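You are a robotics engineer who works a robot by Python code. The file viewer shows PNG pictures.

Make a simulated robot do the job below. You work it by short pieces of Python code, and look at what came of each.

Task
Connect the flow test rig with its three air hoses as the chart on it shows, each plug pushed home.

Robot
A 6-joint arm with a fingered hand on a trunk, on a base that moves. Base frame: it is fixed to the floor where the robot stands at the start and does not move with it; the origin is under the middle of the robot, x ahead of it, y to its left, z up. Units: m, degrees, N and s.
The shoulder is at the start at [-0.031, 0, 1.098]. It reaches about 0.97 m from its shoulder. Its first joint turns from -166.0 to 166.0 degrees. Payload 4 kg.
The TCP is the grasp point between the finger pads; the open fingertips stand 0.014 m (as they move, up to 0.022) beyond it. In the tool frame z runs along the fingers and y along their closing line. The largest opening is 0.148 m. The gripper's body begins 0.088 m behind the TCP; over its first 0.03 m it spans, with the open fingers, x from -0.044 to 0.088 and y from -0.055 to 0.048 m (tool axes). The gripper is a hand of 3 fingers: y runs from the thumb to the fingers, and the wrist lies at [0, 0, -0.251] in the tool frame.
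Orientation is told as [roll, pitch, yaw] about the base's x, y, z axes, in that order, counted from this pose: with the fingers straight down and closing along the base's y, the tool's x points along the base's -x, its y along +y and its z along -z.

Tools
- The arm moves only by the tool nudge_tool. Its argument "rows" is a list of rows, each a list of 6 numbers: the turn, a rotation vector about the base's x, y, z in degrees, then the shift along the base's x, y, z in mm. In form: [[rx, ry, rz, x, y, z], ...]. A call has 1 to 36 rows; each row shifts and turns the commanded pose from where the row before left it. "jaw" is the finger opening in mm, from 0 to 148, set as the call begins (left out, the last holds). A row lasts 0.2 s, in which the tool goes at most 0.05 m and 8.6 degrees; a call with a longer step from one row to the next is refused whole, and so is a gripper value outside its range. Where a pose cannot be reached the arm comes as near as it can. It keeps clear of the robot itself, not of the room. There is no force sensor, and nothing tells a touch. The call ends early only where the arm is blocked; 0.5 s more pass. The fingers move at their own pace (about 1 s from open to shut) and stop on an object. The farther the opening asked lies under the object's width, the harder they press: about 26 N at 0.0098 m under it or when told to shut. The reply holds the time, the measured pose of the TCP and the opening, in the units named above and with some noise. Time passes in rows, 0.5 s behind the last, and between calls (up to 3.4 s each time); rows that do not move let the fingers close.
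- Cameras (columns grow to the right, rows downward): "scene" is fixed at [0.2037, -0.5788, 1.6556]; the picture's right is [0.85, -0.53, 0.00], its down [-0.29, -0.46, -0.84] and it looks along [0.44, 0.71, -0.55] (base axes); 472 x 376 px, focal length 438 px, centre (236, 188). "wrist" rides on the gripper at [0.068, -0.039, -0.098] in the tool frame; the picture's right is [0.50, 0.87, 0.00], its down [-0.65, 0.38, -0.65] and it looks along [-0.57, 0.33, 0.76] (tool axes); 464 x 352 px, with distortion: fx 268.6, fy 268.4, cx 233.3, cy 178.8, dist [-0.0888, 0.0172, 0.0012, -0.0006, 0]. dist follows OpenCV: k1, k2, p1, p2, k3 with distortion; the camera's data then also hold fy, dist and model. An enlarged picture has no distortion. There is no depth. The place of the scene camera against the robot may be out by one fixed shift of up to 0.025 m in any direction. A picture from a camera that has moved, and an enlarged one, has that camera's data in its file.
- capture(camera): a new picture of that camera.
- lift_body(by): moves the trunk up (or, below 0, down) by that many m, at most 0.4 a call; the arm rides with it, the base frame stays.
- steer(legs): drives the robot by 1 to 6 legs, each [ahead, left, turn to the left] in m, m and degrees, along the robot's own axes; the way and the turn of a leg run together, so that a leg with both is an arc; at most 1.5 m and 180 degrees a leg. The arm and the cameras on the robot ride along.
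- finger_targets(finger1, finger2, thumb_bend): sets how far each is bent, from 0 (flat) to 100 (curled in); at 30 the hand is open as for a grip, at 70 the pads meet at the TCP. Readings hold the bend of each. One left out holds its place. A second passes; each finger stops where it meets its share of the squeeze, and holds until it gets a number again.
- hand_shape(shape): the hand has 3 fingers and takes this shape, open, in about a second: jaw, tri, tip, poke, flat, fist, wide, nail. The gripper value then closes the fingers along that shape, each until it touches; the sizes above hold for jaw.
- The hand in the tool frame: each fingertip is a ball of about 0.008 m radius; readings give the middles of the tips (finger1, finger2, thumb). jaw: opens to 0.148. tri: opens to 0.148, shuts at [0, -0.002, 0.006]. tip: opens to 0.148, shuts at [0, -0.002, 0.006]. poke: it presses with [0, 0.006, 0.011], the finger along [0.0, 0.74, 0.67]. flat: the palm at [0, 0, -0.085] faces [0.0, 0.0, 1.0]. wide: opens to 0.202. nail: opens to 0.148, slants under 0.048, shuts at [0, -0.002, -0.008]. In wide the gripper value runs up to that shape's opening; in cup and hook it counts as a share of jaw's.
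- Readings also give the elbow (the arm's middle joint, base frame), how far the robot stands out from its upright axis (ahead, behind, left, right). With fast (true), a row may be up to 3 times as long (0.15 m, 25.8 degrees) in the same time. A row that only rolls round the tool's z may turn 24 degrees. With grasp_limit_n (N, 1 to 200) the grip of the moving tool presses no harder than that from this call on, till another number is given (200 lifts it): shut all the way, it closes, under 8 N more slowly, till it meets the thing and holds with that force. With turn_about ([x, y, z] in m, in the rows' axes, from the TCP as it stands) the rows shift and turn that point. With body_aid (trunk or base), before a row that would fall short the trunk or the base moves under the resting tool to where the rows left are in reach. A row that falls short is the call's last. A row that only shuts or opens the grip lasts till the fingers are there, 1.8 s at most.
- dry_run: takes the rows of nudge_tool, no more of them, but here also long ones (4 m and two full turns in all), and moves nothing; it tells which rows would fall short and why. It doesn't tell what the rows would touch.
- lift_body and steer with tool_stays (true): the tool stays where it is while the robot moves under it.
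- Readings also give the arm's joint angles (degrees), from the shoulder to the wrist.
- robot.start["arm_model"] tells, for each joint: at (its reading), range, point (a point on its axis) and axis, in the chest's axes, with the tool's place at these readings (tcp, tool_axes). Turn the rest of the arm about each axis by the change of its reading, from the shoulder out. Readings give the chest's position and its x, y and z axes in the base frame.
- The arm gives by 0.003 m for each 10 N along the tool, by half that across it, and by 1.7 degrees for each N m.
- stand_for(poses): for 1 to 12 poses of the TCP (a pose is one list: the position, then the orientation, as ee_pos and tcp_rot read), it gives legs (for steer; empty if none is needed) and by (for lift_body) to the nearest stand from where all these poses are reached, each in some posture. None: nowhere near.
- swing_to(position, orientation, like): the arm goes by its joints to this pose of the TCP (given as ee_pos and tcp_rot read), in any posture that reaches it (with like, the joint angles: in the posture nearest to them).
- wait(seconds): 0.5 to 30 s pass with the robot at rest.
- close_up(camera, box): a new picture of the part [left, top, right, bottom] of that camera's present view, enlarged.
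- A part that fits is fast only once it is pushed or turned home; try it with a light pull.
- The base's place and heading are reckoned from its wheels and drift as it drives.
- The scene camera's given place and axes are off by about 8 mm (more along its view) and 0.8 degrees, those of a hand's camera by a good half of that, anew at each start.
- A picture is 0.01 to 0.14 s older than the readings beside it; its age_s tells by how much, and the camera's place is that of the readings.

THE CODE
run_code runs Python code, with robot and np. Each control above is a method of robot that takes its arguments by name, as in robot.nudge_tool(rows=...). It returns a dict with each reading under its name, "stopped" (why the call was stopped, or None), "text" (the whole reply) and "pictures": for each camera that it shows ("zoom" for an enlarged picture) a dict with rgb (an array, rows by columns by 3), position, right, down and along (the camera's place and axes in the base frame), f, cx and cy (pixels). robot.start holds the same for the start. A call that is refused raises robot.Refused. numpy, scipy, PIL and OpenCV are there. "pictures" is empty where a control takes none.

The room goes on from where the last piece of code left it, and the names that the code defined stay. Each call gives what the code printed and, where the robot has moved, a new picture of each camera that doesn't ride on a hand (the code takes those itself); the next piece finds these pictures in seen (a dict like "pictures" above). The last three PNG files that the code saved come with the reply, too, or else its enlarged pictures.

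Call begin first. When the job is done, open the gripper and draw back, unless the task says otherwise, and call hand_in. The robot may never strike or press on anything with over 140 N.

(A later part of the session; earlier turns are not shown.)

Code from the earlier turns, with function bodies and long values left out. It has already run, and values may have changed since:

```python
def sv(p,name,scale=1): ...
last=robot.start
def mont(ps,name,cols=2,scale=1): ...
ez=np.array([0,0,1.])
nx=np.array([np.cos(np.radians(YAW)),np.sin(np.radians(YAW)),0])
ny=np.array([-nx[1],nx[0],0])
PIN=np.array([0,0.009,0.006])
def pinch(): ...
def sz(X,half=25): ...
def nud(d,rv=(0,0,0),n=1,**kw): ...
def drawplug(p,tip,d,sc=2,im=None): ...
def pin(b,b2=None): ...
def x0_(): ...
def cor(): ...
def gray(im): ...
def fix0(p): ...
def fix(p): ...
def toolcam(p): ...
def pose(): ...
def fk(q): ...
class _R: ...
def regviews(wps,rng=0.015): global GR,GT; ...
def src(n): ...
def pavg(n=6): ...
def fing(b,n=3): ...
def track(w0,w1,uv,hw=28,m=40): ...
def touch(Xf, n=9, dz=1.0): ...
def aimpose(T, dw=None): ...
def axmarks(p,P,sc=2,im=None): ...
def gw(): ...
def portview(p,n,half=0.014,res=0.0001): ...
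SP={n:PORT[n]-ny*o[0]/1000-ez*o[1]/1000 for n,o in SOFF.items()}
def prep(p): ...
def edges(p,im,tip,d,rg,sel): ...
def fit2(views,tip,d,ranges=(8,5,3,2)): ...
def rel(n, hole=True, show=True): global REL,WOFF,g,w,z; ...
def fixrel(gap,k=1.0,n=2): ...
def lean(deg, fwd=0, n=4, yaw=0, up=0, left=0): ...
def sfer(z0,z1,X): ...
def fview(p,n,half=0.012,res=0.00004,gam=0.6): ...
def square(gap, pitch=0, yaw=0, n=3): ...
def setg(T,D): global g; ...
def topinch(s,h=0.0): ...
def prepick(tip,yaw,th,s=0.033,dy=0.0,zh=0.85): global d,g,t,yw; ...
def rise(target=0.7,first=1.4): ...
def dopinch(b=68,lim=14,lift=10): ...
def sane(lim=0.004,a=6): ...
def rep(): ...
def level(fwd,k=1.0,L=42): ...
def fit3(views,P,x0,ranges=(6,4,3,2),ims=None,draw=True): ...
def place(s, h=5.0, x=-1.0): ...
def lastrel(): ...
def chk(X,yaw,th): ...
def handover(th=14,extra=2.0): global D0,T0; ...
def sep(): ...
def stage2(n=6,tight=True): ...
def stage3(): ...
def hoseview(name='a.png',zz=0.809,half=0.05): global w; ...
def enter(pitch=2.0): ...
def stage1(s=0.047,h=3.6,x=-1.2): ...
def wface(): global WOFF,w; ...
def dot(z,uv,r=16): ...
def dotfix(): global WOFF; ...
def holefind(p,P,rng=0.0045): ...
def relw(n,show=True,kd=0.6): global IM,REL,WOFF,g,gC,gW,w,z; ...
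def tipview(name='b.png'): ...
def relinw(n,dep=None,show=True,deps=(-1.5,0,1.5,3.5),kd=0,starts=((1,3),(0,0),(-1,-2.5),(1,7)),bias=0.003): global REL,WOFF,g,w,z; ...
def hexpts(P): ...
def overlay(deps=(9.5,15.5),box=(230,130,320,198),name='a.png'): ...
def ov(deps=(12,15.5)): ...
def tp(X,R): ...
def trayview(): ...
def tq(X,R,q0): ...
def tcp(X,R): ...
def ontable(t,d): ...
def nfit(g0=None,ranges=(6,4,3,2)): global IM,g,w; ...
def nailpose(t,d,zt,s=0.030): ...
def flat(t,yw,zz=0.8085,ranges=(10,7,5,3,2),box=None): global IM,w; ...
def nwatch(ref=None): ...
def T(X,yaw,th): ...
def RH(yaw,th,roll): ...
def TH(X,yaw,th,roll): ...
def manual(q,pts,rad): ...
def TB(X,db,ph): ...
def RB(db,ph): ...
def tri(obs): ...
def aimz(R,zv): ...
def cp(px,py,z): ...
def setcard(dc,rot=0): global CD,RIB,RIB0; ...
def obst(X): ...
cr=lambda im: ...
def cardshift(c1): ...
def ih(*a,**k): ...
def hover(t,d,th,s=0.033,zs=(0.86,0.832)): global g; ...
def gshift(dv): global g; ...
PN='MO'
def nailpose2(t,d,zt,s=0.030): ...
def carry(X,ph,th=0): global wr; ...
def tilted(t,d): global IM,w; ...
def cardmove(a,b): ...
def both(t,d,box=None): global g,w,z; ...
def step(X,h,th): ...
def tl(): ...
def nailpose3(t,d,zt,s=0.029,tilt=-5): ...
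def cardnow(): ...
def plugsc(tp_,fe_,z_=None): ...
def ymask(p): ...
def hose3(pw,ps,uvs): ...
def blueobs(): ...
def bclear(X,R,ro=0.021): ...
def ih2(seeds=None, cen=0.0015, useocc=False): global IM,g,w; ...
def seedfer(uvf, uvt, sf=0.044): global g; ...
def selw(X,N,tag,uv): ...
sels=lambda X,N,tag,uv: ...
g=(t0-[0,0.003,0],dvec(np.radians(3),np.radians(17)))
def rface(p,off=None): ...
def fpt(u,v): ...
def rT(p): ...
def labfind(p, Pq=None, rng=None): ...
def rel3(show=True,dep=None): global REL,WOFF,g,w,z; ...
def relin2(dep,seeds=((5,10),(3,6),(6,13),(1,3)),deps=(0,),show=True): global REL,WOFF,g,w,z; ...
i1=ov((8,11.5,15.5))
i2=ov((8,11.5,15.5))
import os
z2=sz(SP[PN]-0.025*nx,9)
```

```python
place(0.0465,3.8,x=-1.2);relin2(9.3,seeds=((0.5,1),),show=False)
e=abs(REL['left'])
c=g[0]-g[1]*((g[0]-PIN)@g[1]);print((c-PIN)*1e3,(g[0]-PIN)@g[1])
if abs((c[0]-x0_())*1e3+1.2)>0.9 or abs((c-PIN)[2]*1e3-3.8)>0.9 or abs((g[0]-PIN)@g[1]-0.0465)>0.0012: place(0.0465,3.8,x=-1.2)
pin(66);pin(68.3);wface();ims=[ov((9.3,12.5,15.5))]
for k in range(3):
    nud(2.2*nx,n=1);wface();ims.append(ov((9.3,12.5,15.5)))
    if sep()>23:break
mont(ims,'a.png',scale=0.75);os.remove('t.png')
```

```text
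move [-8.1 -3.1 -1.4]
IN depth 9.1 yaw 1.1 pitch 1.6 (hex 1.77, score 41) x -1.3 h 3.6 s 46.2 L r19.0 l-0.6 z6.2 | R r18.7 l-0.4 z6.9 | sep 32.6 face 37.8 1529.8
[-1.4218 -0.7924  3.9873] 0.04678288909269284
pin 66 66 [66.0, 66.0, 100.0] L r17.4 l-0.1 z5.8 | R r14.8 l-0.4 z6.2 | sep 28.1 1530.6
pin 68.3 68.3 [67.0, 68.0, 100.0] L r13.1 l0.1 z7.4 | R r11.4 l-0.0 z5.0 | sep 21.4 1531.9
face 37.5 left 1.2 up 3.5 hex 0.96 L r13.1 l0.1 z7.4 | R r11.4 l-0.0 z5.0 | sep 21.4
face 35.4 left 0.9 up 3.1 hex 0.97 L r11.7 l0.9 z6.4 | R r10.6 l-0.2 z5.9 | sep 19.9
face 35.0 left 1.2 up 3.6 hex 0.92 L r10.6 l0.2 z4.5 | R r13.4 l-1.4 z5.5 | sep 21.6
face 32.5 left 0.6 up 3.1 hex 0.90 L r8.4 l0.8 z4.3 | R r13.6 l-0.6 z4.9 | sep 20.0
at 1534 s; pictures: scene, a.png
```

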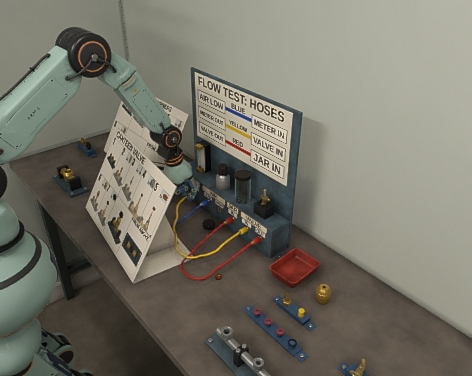

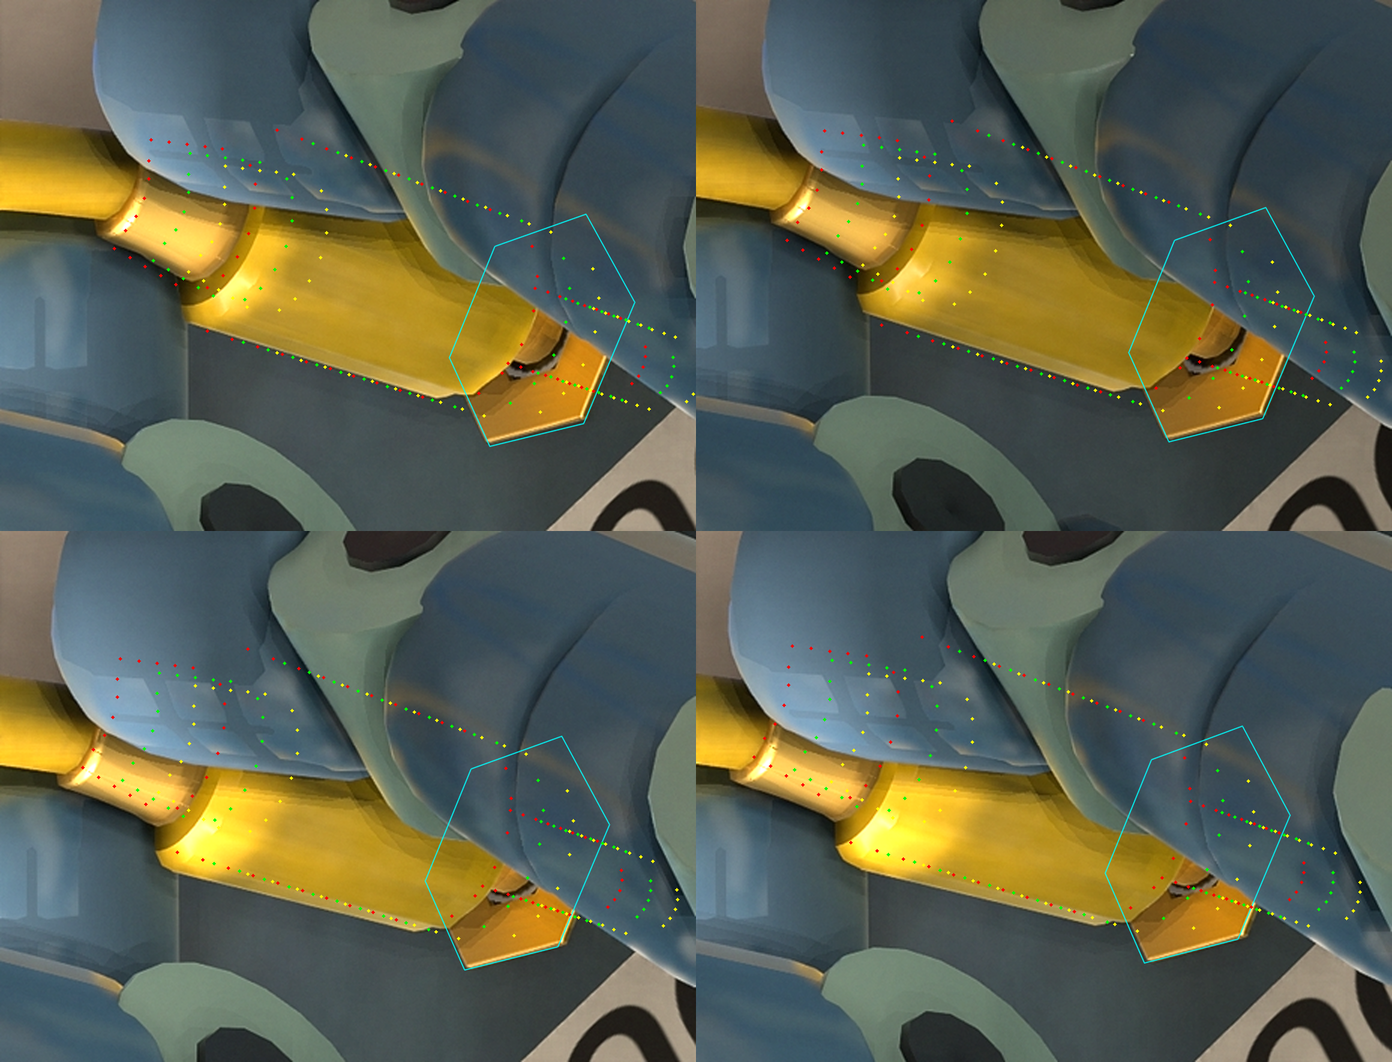

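```python
nud(1.5*ny,n=1);wface();ims=[ov((9.3,12.5,15.5))]
relin2(9.7,seeds=((2,0),(0,0),(0,2),(-1,-2)),deps=(0,),show=False);lastrel()
nud(1.6*nx,n=1);wface();ims.append(ov((9.3,12.5,15.5)))
relin2(10,seeds=((2,0),(0,0),(0,2),(-1,-2)),deps=(0,),show=False);lastrel()
mont(ims,'a.png',scale=0.75);os.remove('t.png')
z2=sz(SP[PN]-0.025*nx,9);sv({'rgb':np.clip(axmarks(z2,SP[PN],im=drawplug(z2,SP[PN]+0.010*nx,nx))*1.6,0,255)},'b.png')
```

```text
face 32.5 left 2.0 up 3.8 hex 1.21 L r12.0 l1.8 z6.3 | R r11.1 l-2.2 z6.1 | sep 22.0
IN depth 9.6 yaw -0.0 pitch 2.7 (hex 1.20, score 31) x -1.6 h 3.8 s 46.8 L r12.0 l1.8 z6.3 | R r11.1 l-2.2 z6.1 | sep 22.0 face 32.5 1534.4
      off left 0.7 up 0.6 ferrule off [ 0.7 -1.3]
face 30.2 left 2.3 up 3.4 hex 1.52 L r17.2 l-1.7 z8.2 | R r9.6 l-2.3 z6.5 | sep 24.7
IN depth 10.3 yaw 0.3 pitch 1.5 (hex 1.51, score 32) x -4.5 h 2.1 s 42.7 L r17.2 l-1.7 z8.2 | R r9.6 l-2.3 z6.5 | sep 24.7 face 30.2 1535.2
      off left 0.3 up 0.4 ferrule off [ 0.1 -0.7]
at 1535 s; pictures: scene, a.png, b.png
```

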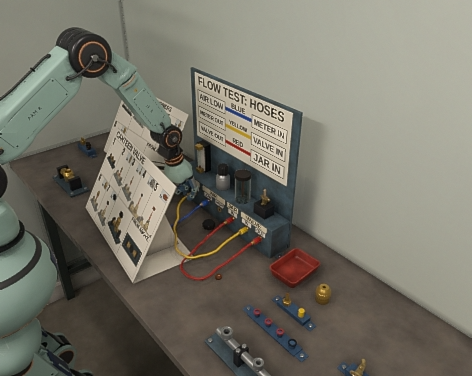

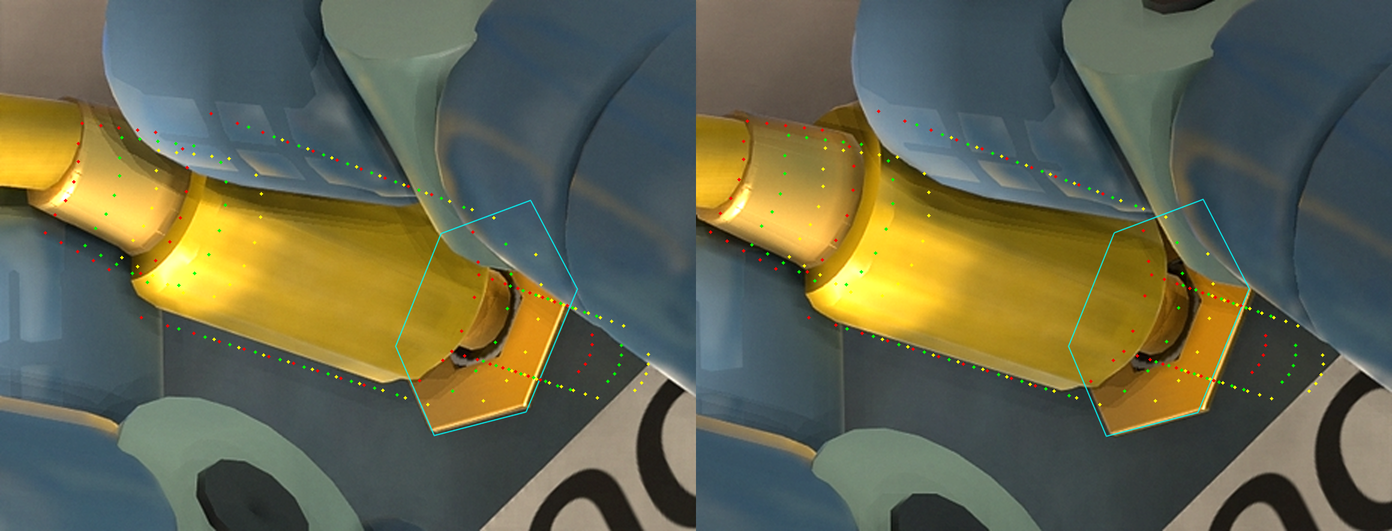

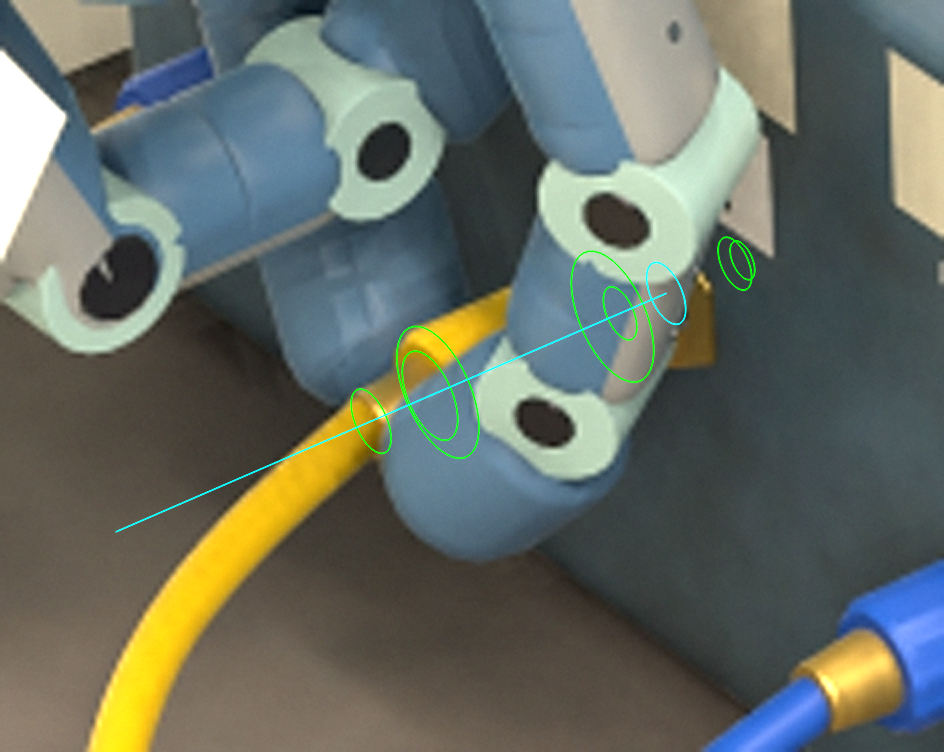

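```python
nud(-3*nx,n=2);pin(66);pin(64)
relin2(10.2,seeds=((0.5,1),),deps=(0,),show=False);lastrel()
place(0.0465,3.8,x=-1.2);relin2(10.2,seeds=((0.5,1),),show=False)
c=g[0]-g[1]*((g[0]-PIN)@g[1]);print((c-PIN)*1e3,(g[0]-PIN)@g[1]);DEP=-REL['gap']*1e3
if abs((c[0]-x0_())*1e3+1.2)>0.9 or abs((c-PIN)[2]*1e3-3.8)>0.9 or abs((g[0]-PIN)@g[1]-0.0465)>0.0012: place(0.0465,3.8,x=-1.2)
pin(66);pin(68.3);nud(2.5*nx);pin(70);wface()
relin2(DEP,seeds=((0,2),(0,4),(0,0)),deps=(0,),show=False);lastrel()
i1=ov((DEP,12.5,15.5));os.remove('t.png');sv({'rgb':i1},'a.png')
z2=sz(SP[PN]-0.025*nx,9);sv({'rgb':np.clip(axmarks(z2,SP[PN],im=drawplug(z2,SP[PN]+DEP/1000*nx,nx))*1.6,0,255)},'b.png')
```

```text
pin 66 66 [66.0, 66.0, 100.0] L r15.9 l-0.2 z6.7 | R r14.9 l1.0 z7.2 | sep 26.1 1537.3
pin 64 64 [64.0, 64.0, 99.0] L r17.8 l-0.0 z6.6 | R r19.0 l0.7 z6.2 | sep 31.5 1538.4
IN depth 9.7 yaw 0.8 pitch 1.5 (hex 1.69, score 40) x -2.5 h 3.5 s 41.7 L r17.8 l-0.0 z6.6 | R r19.0 l0.7 z6.2 | sep 31.5 face 32.7 1538.4
      off left 0.1 up 0.6 ferrule off [-0.4 -0.4]
  move [-3.9 -2.4 -0.2]
IN depth 9.9 yaw 0.9 pitch 1.3 (hex 1.72, score 40) x -0.5 h 2.6 s 45.3 L r17.8 l-0.0 z6.6 | R r19.0 l0.7 z6.2 | sep 31.5 face 36.0 1539.1
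[-0.8123 -0.5934  2.8967] 0.045910224828388344
  move [-0.7  0.3  0.8]
pin 66 66 [66.0, 66.0, 100.0] L r15.2 l-0.1 z6.4 | R r16.0 l0.8 z5.8 | sep 26.6 1540.8
pin 68.3 68.3 [67.0, 68.0, 100.0] L r12.9 l0.9 z5.8 | R r11.4 l-0.0 z6.7 | sep 21.5 1542.1
pin 70 70 [68.0, 68.0, 100.0] L r9.3 l0.6 z8.2 | R r10.5 l-1.2 z7.7 | sep 18.1 1544.0
face 35.9 left 1.5 up 5.4 hex 0.76 L r9.3 l0.6 z8.2 | R r10.5 l-1.2 z7.7 | sep 18.1
IN depth 11.4 yaw 1.9 pitch 3.9 (hex 0.76, score 19) x -2.0 h 5.3 s 51.2 L r9.3 l0.6 z8.2 | R r10.5 l-1.2 z7.7 | sep 18.1 face 35.9 1544.0
      off left 0.3 up 0.2 ferrule off [-1.  -2.5]
at 1544 s; pictures: scene, a.png, b.png
```

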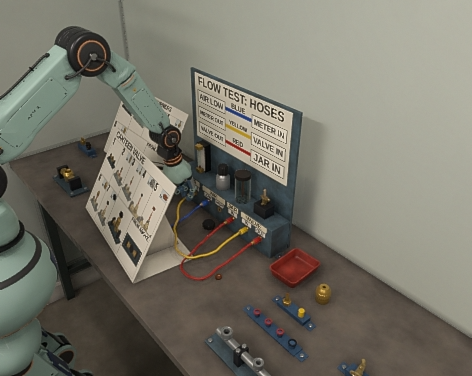

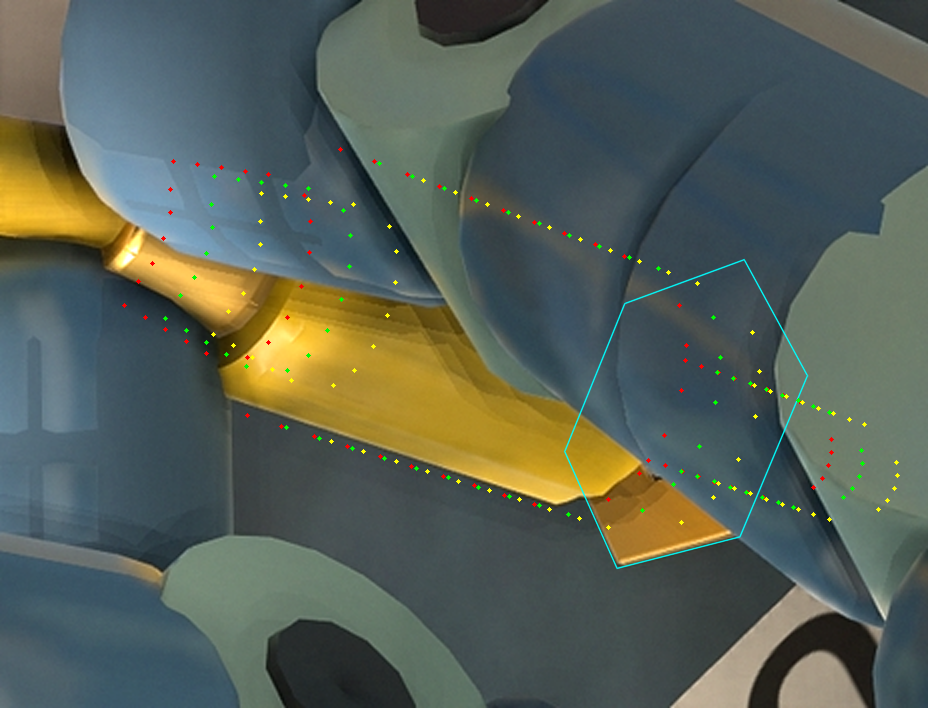

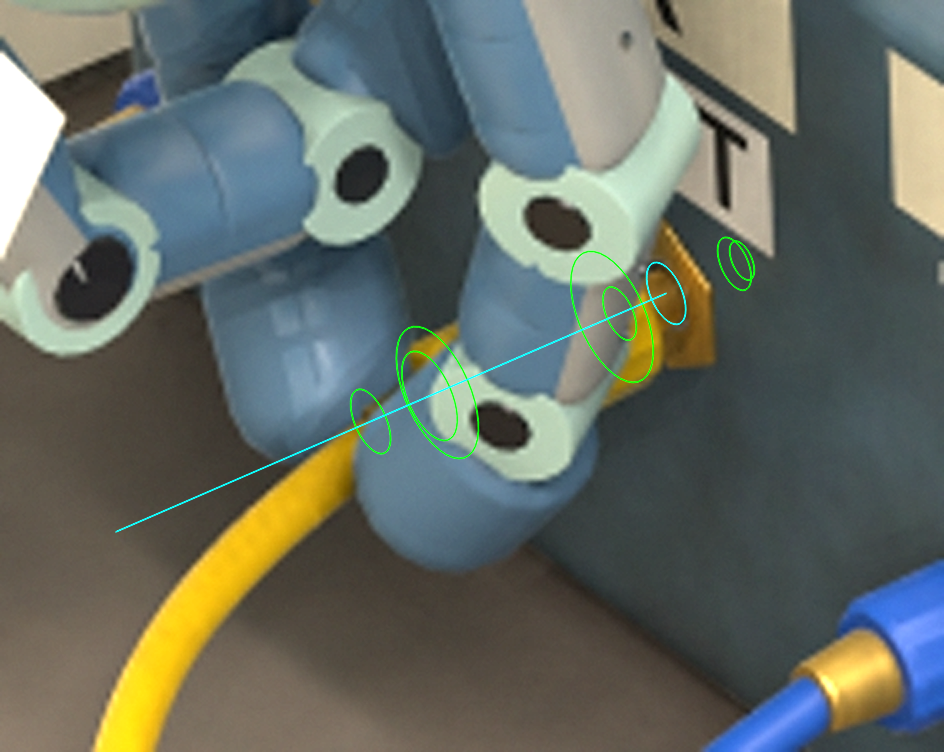

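```python
nud(2.8*ez+0.3*ny,n=2);wface()
relin2(DEP,seeds=((0,2),(0,4),(0,0)),deps=(0,),show=False);lastrel()
i1=ov((DEP,12.5,15.5));os.remove('t.png');sv({'rgb':i1},'a.png')
z2=sz(SP[PN]-0.025*nx,9);sv({'rgb':np.clip(axmarks(z2,SP[PN],im=drawplug(z2,SP[PN]+DEP/1000*nx,nx))*1.6,0,255)},'b.png')
```

```text
face 35.2 left 1.3 up 6.8 hex 0.73 L r9.3 l0.6 z8.2 | R r10.6 l-2.2 z8.6 | sep 18.7
IN depth 10.4 yaw 0.8 pitch 5.2 (hex 0.72, score 15) x -0.7 h 6.0 s 49.9 L r9.3 l0.6 z8.2 | R r10.6 l-2.2 z8.6 | sep 18.7 face 35.3 1544.8
      off left 0.2 up 1.4 ferrule off [-0.3 -2.2]
at 1545 s; pictures: scene, a.png, b.png
```

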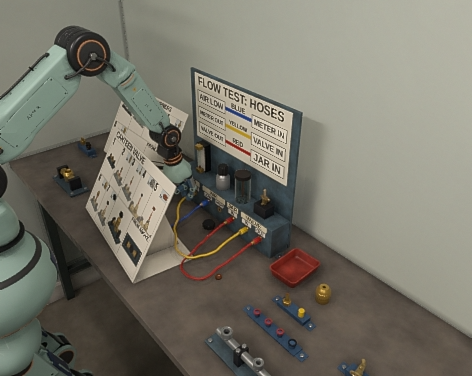

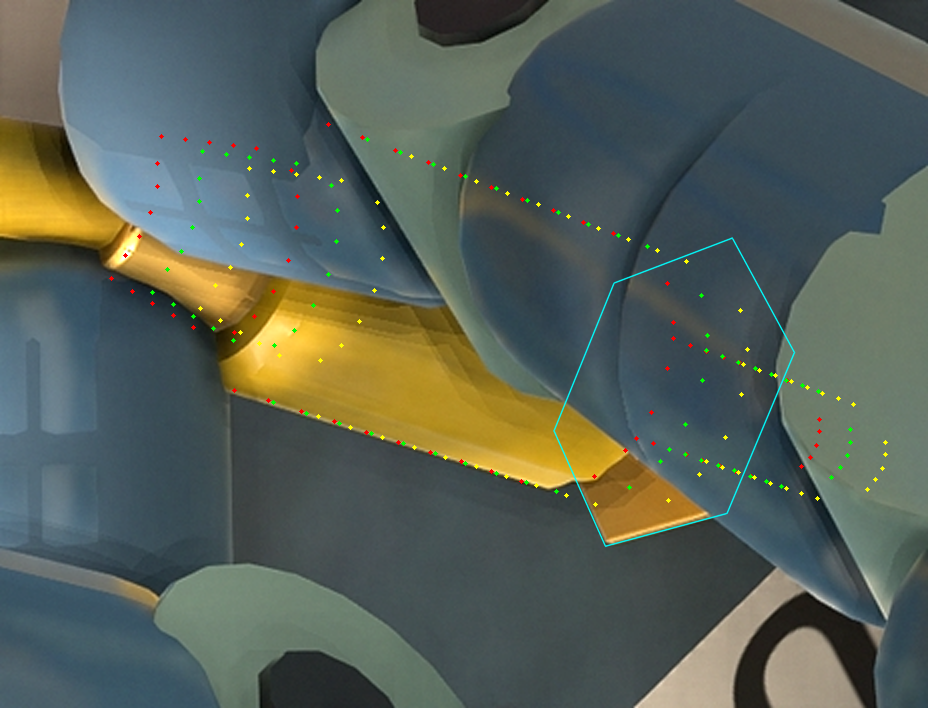

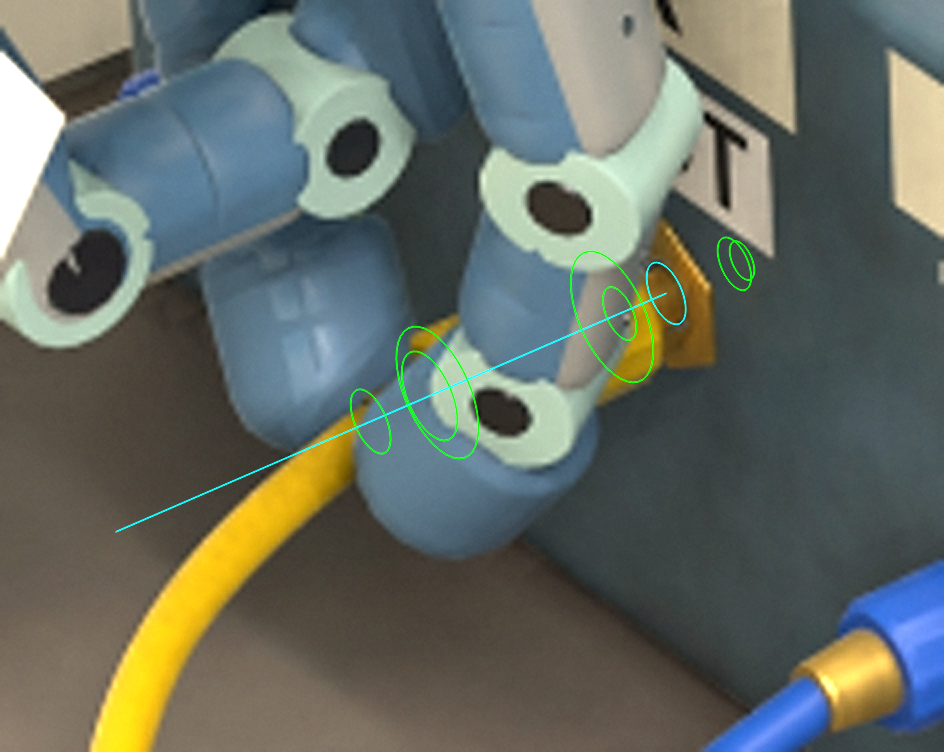

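```python
ims=[]
for k in range(4):
    nud(2.0*nx+(0.5*ny if k==0 else 0),n=1);wface();ims.append(ov((9.5,12.5,15.5)))
    if sep()>22.5:break
os.remove('t.png');mont(ims,'a.png',scale=0.75)
z2=sz(SP[PN]-0.025*nx,9);sv({'rgb':np.clip(axmarks(z2,SP[PN],im=drawplug(z2,SP[PN]+0.0105*nx,nx))*1.6,0,255)},'b.png')
```

```text
face 34.4 left 1.9 up 7.0 hex 0.82 L r9.3 l0.6 z8.2 | R r10.5 l-1.2 z6.9 | sep 18.1
face 33.0 left 1.9 up 6.9 hex 0.89 L r9.1 l1.7 z7.2 | R r9.4 l-2.7 z7.7 | sep 18.2
face 31.6 left 2.0 up 6.7 hex 0.89 L r8.0 l3.3 z6.4 | R r9.8 l-2.9 z7.6 | sep 18.6
face 30.9 left 1.9 up 6.7 hex 0.88 L r8.2 l4.4 z8.3 | R r9.0 l-5.0 z6.6 | sep 19.7
at 1547 s; pictures: scene, a.png, b.png
```

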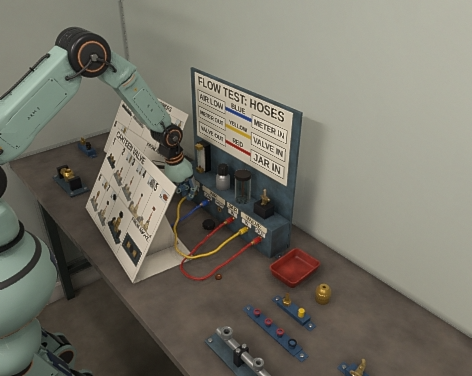

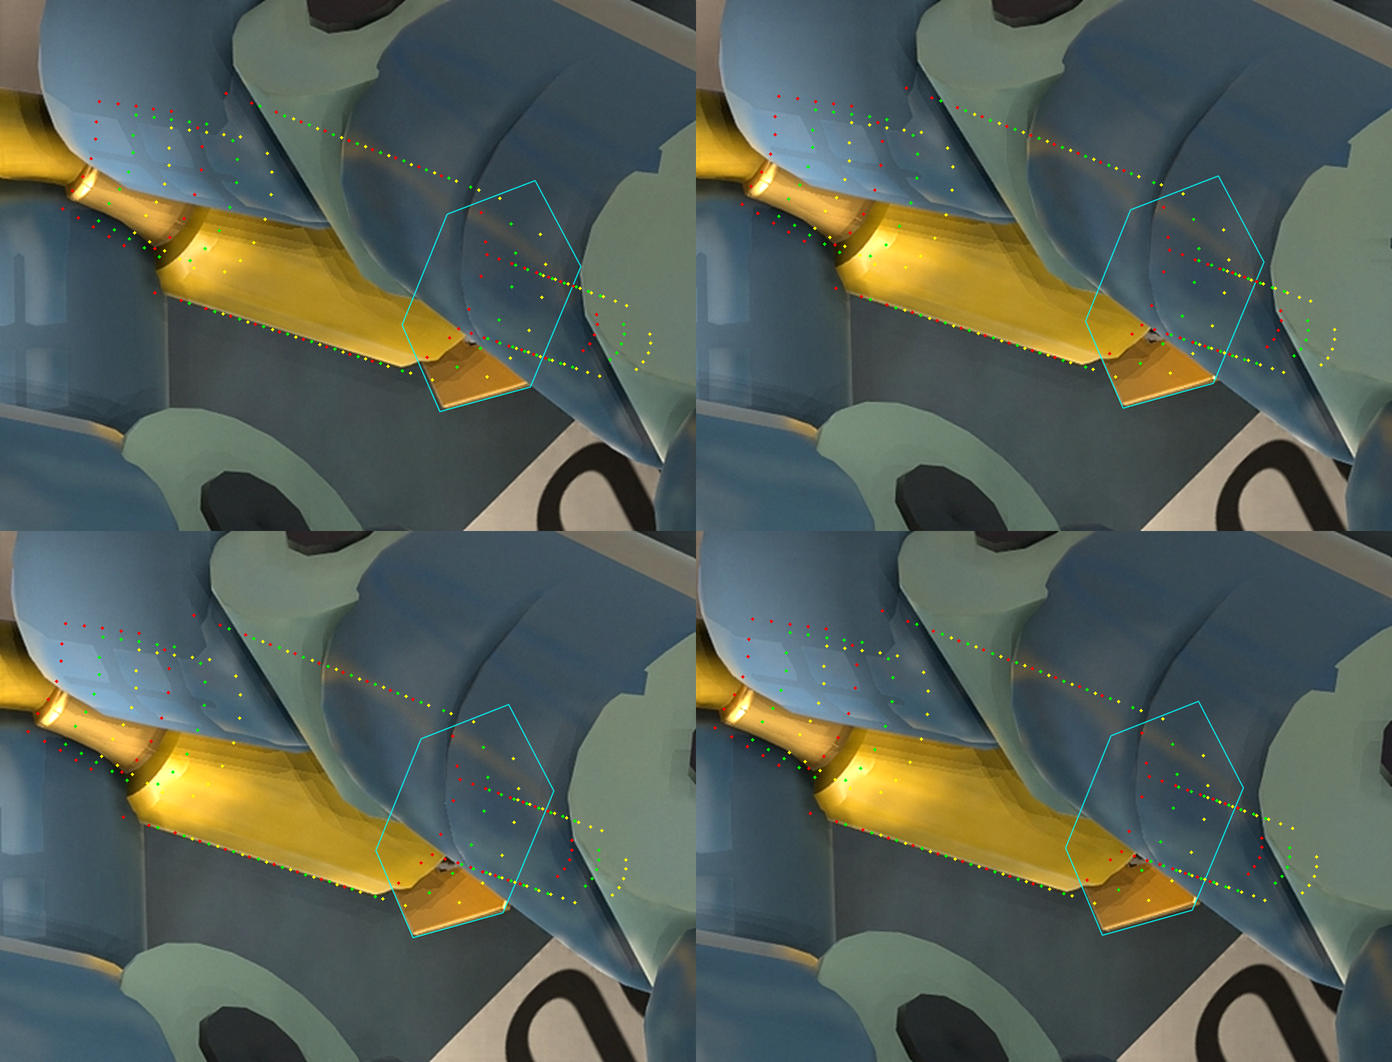

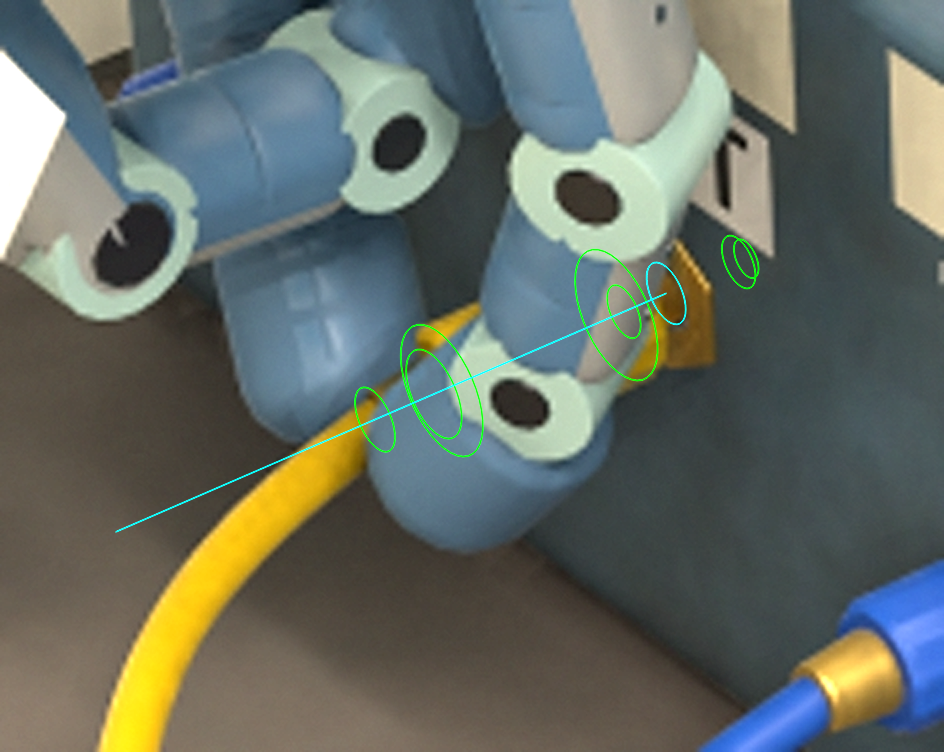

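```python
ims=[];f0=30.9
for k in range(4):
    nud(1.6*nx,n=1);_,f1=wface();ims.append(ov((9.5,12.5,15.5)))
    if sep()>23.5 or f0-f1>2.5:break
    f0=f1
os.remove('t.png');mont(ims,'a.png',scale=0.75)
z2=sz(SP[PN]-0.025*nx,9);sv({'rgb':np.clip(axmarks(z2,SP[PN],im=drawplug(z2,SP[PN]+0.0105*nx,nx))*1.6,0,255)},'b.png')
```

```text
face 29.2 left 1.2 up 5.7 hex 0.87 L r8.2 l4.4 z8.3 | R r9.0 l-5.0 z6.6 | sep 19.7
face 26.2 left 1.4 up 7.1 hex 0.87 L r7.5 l5.7 z6.1 | R r8.3 l-5.2 z5.7 | sep 19.2
at 1548 s; pictures: scene, a.png, b.png
```

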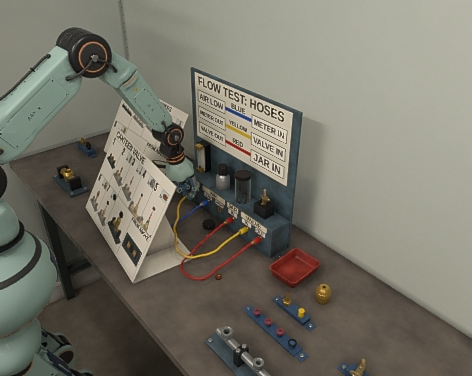

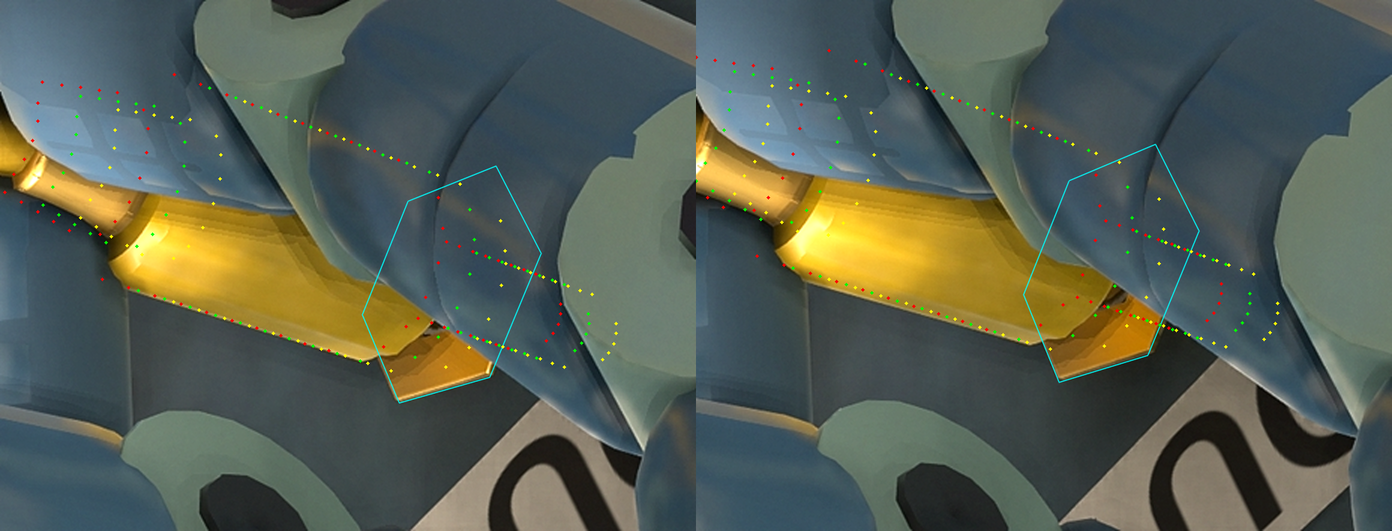

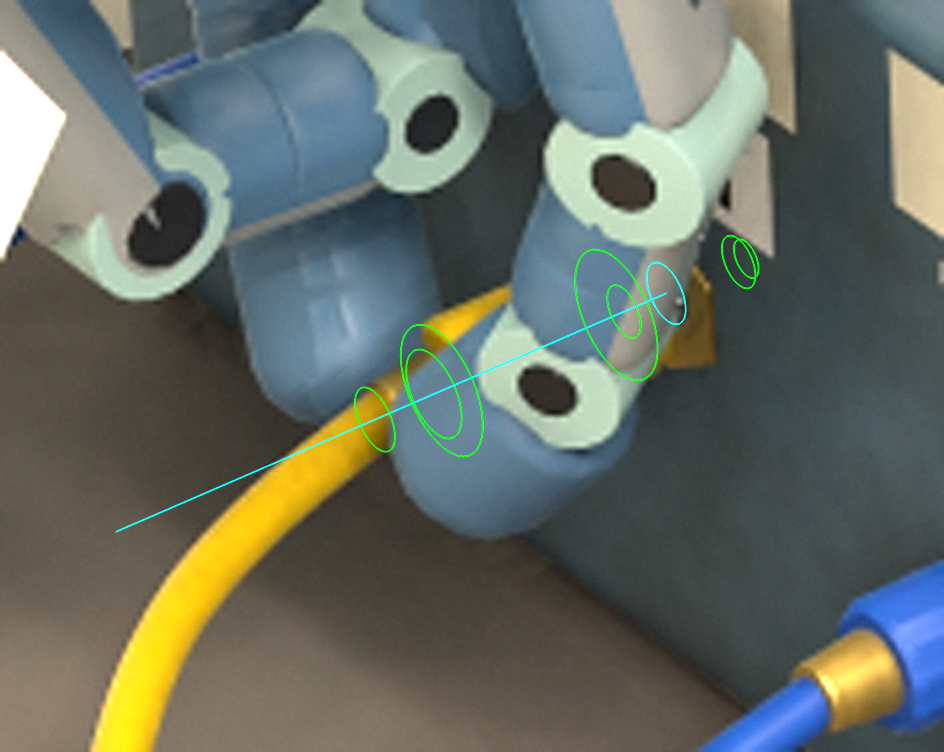

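```python
print((np.array(bclear(pinch(),pose()[1],ro=0.010))*1e3).round(1))
ims=[];f0=26.2
for k in range(2):
    nud(1.6*nx+(0.4*ny-0.4*ez if k==0 else 0),n=1);_,f1=wface();ims.append(ov((9.5,12.5,15.5)))
    if sep()>23.5 or f0-f1>2.5:break
    f0=f1
os.remove('t.png');mont(ims,'a.png',scale=0.75)
z2=sz(SP[PN]-0.025*nx,9);sv({'rgb':np.clip(axmarks(z2,SP[PN],im=drawplug(z2,SP[PN]+0.0155*nx,nx))*1.6,0,255)},'b.png')
```

```text
[24.5 29.8  6. ]
face 25.6 left 1.5 up 5.9 hex 0.97 L r10.6 l1.6 z6.9 | R r9.2 l-0.9 z6.7 | sep 18.4
face 25.3 left 1.4 up 5.8 hex 0.97 L r10.6 l1.6 z6.9 | R r9.2 l-0.9 z6.7 | sep 18.4
at 1549 s; pictures: scene, a.png, b.png
```

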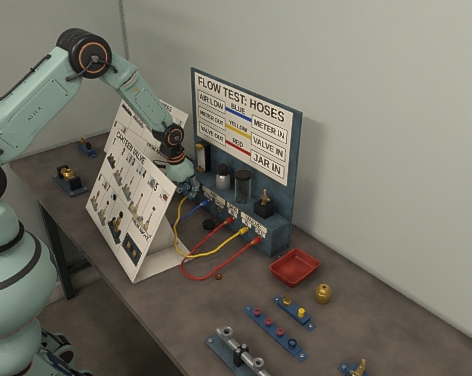

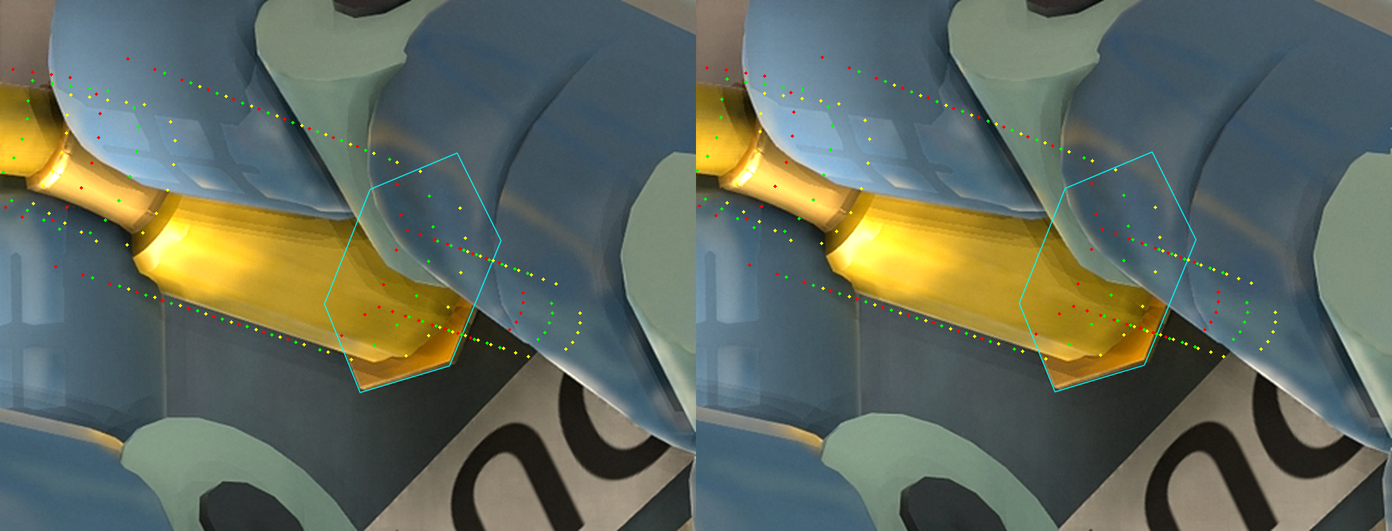

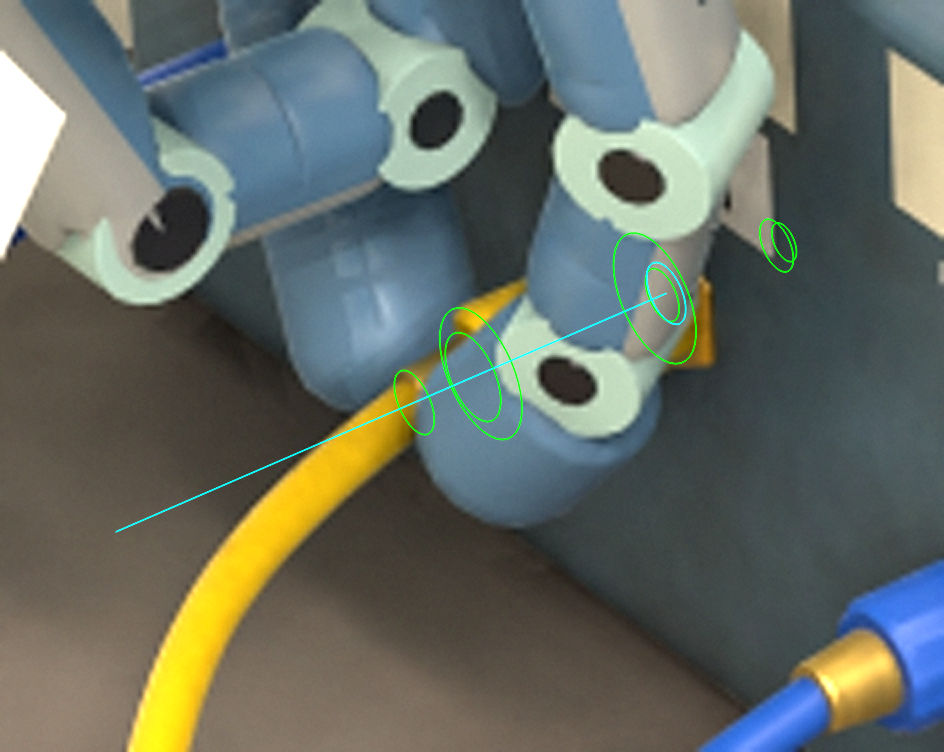

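```python
ims=[]
for dd_ in (5,3,3):
    nud(-dd_*nx,n=2);wface();ims.append(ov((12.5,15.5)))
os.remove('t.png');mont(ims,'a.png',scale=0.7)
```

```text
face 27.4 left 1.4 up 6.3 hex 0.93 L r11.5 l-0.5 z7.4 | R r9.9 l0.5 z8.2 | sep 18.0
face 29.1 left 1.2 up 5.8 hex 0.91 L r12.1 l-1.9 z8.5 | R r11.6 l1.5 z8.0 | sep 18.8
face 31.1 left 1.4 up 5.9 hex 0.89 L r13.6 l-2.9 z7.5 | R r12.6 l3.1 z7.8 | sep 19.7
at 1552 s; pictures: scene, a.png
```

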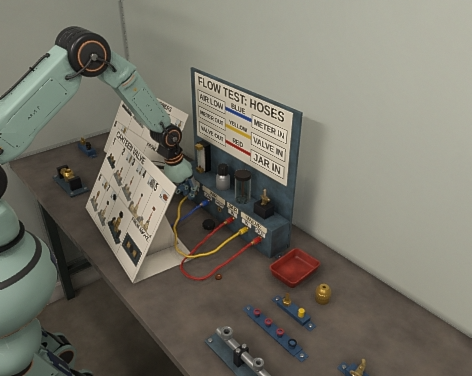

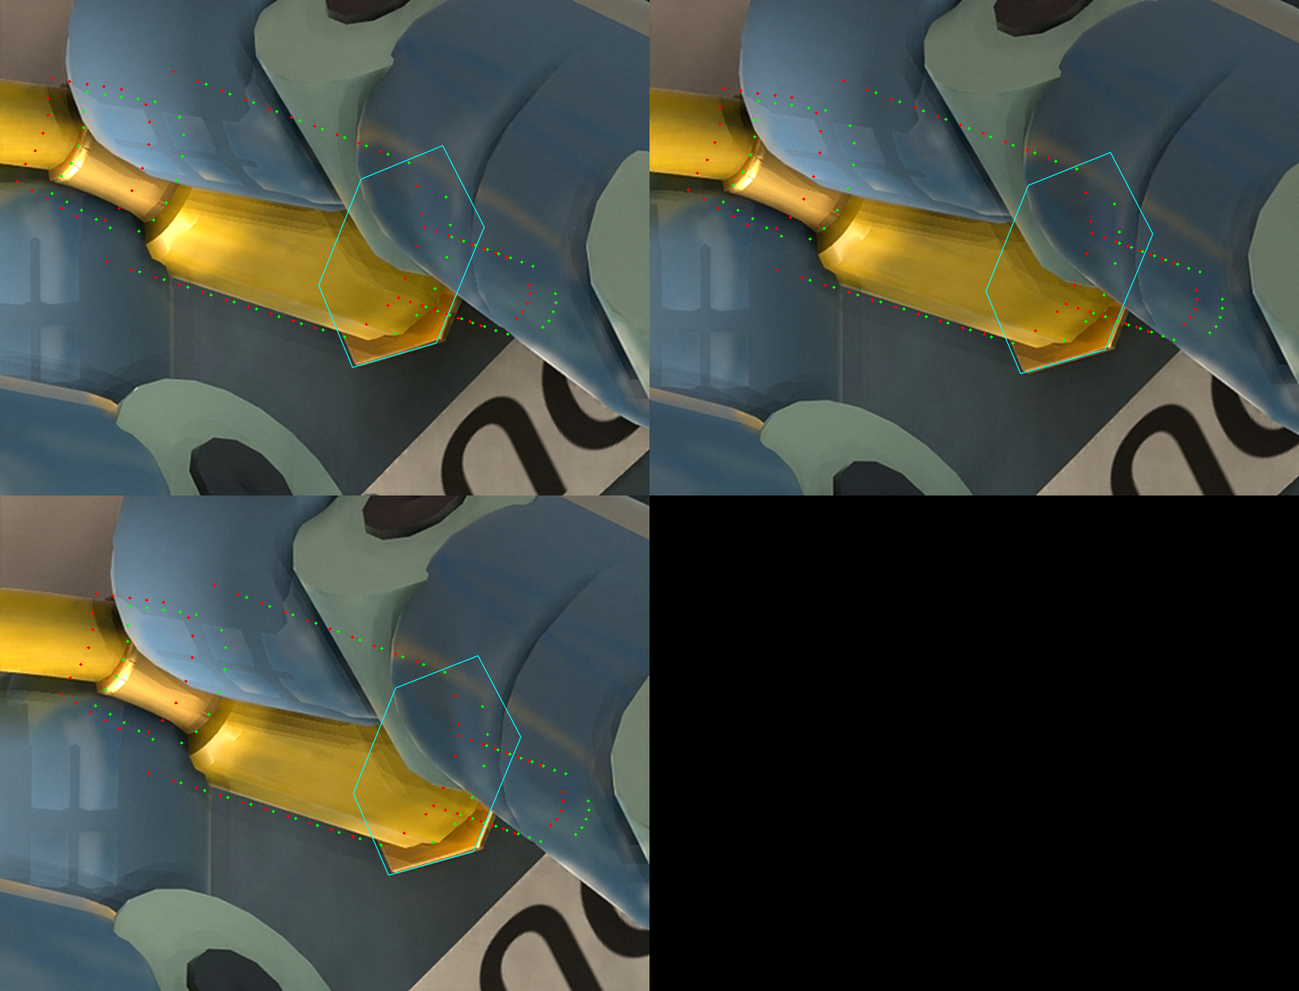

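```python
nud(2*nx);nud([0,0,0],grasp_limit_n=14);fing(62.5)
relin2(15.5,seeds=((0,0),(0,1.5)),deps=(-3,0));lastrel()
```

```text
pin 62.5 62.5 [62.0, 62.0, 99.0] L r21.7 l-0.2 z5.7 | R r22.1 l0.2 z5.4 | sep 37.7 1554.2
IN depth 15.7 yaw 1.5 pitch 0.8 (hex 1.86, score 39) x -2.2 h 6.3 s 41.9 L r21.7 l-0.2 z5.7 | R r22.1 l0.2 z5.4 | sep 37.7 face 28.2 1554.2
      off left 0.1 up 0.4 ferrule off [-0.9 -0.2]
at 1554 s; pictures: scene, a.png, b.png
```

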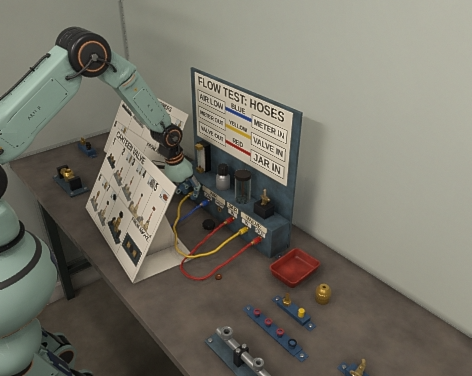

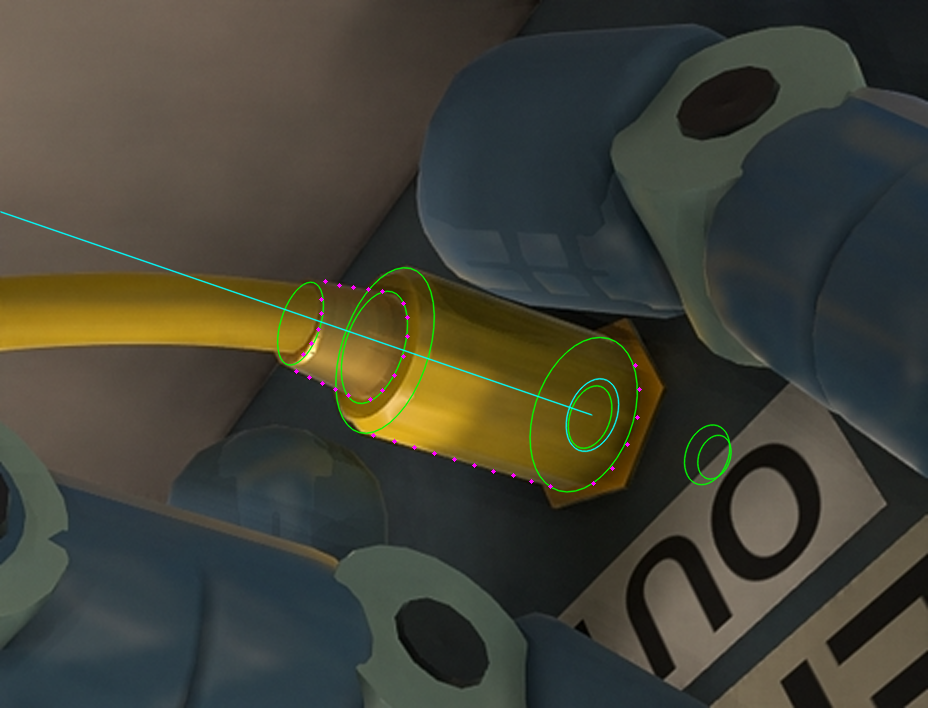

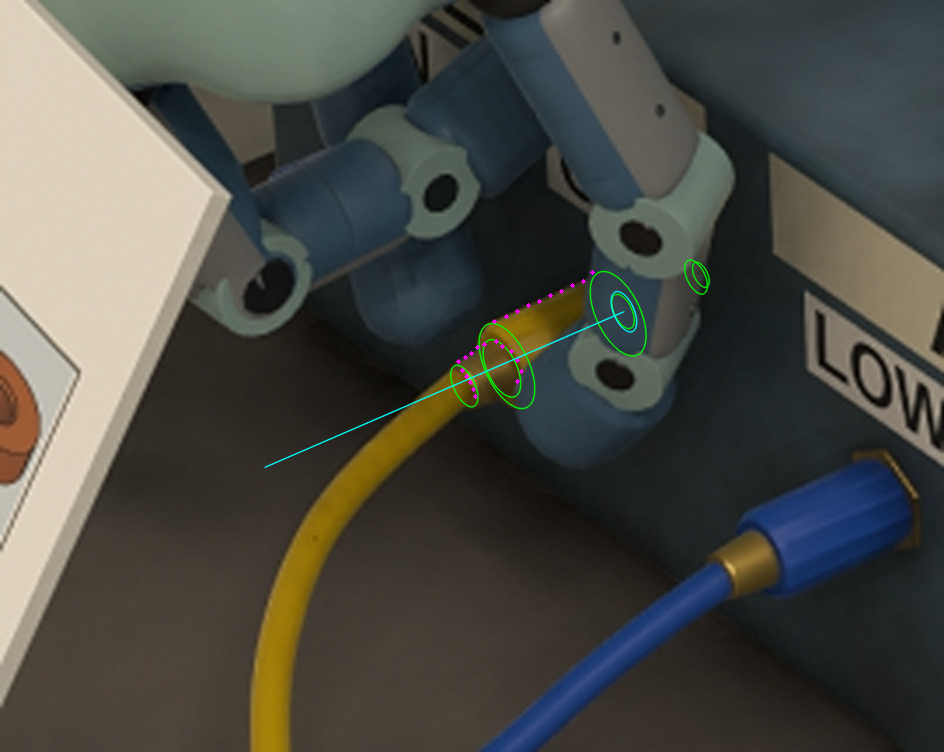

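```python
nud(-8*nx+30*ez,n=4);print(pinch())
for X,h,th_ in [((0.712,0.548,0.92),11,8),((0.705,0.548,0.96),12,5),((0.70,0.548,1.0),12,3),((0.70,0.548,1.05),12,3),((0.70,0.548,1.11),12,3),((0.70,0.548,1.16),12,3),((0.62,0.50,1.18),12,3)]:
    chk(X,h,th_)
print(last['joint angles'],{k:v for k,v in last.items() if k in('base','base_pose','elbow','chest')})
```

```text
[0.7223 0.5454 0.8855]
(array([0.712, 0.548, 0.92 ]), 11, 8) q [ -0.  36. 100.   0.  30.  -1.] ok {'card': (37, 'cam'), 'rib': (55, 'cam'), 'rigbox': (37, 'finger'), 'shelf': (39, 'thumb')}
(array([0.705, 0.548, 0.96 ]), 12, 5) q [-0. 33. 98.  0. 39. -2.] ok {'card': (23, 'cam'), 'shelf': (43, 'finger')}
(array([0.7  , 0.548, 1.   ]), 12, 3) q [-0. 29. 96.  0. 46. -1.] ok {'card': (42, 'cam'), 'shelf': (51, 'finger')}
(array([0.7  , 0.548, 1.05 ]), 12, 3) q [-0. 25. 94.  0. 53. -1.] ok {}
(array([0.7  , 0.548, 1.11 ]), 12, 3) q [-0. 22. 89.  0. 61. -1.] ok {}
(array([0.7  , 0.548, 1.16 ]), 12, 3) q [-0. 19. 84.  0. 69. -1.] ok {}
(array([0.62, 0.5 , 1.18]), 12, 3) q [  4.   6. 100.   1.  66.  -6.] ok {}
[0.1, 39.4, 0.0, 103.0, 0.5, 19.4, 0.3] {'elbow': [0.443, 0.488, 1.4022]}
at 1556 s; pictures: scene
```

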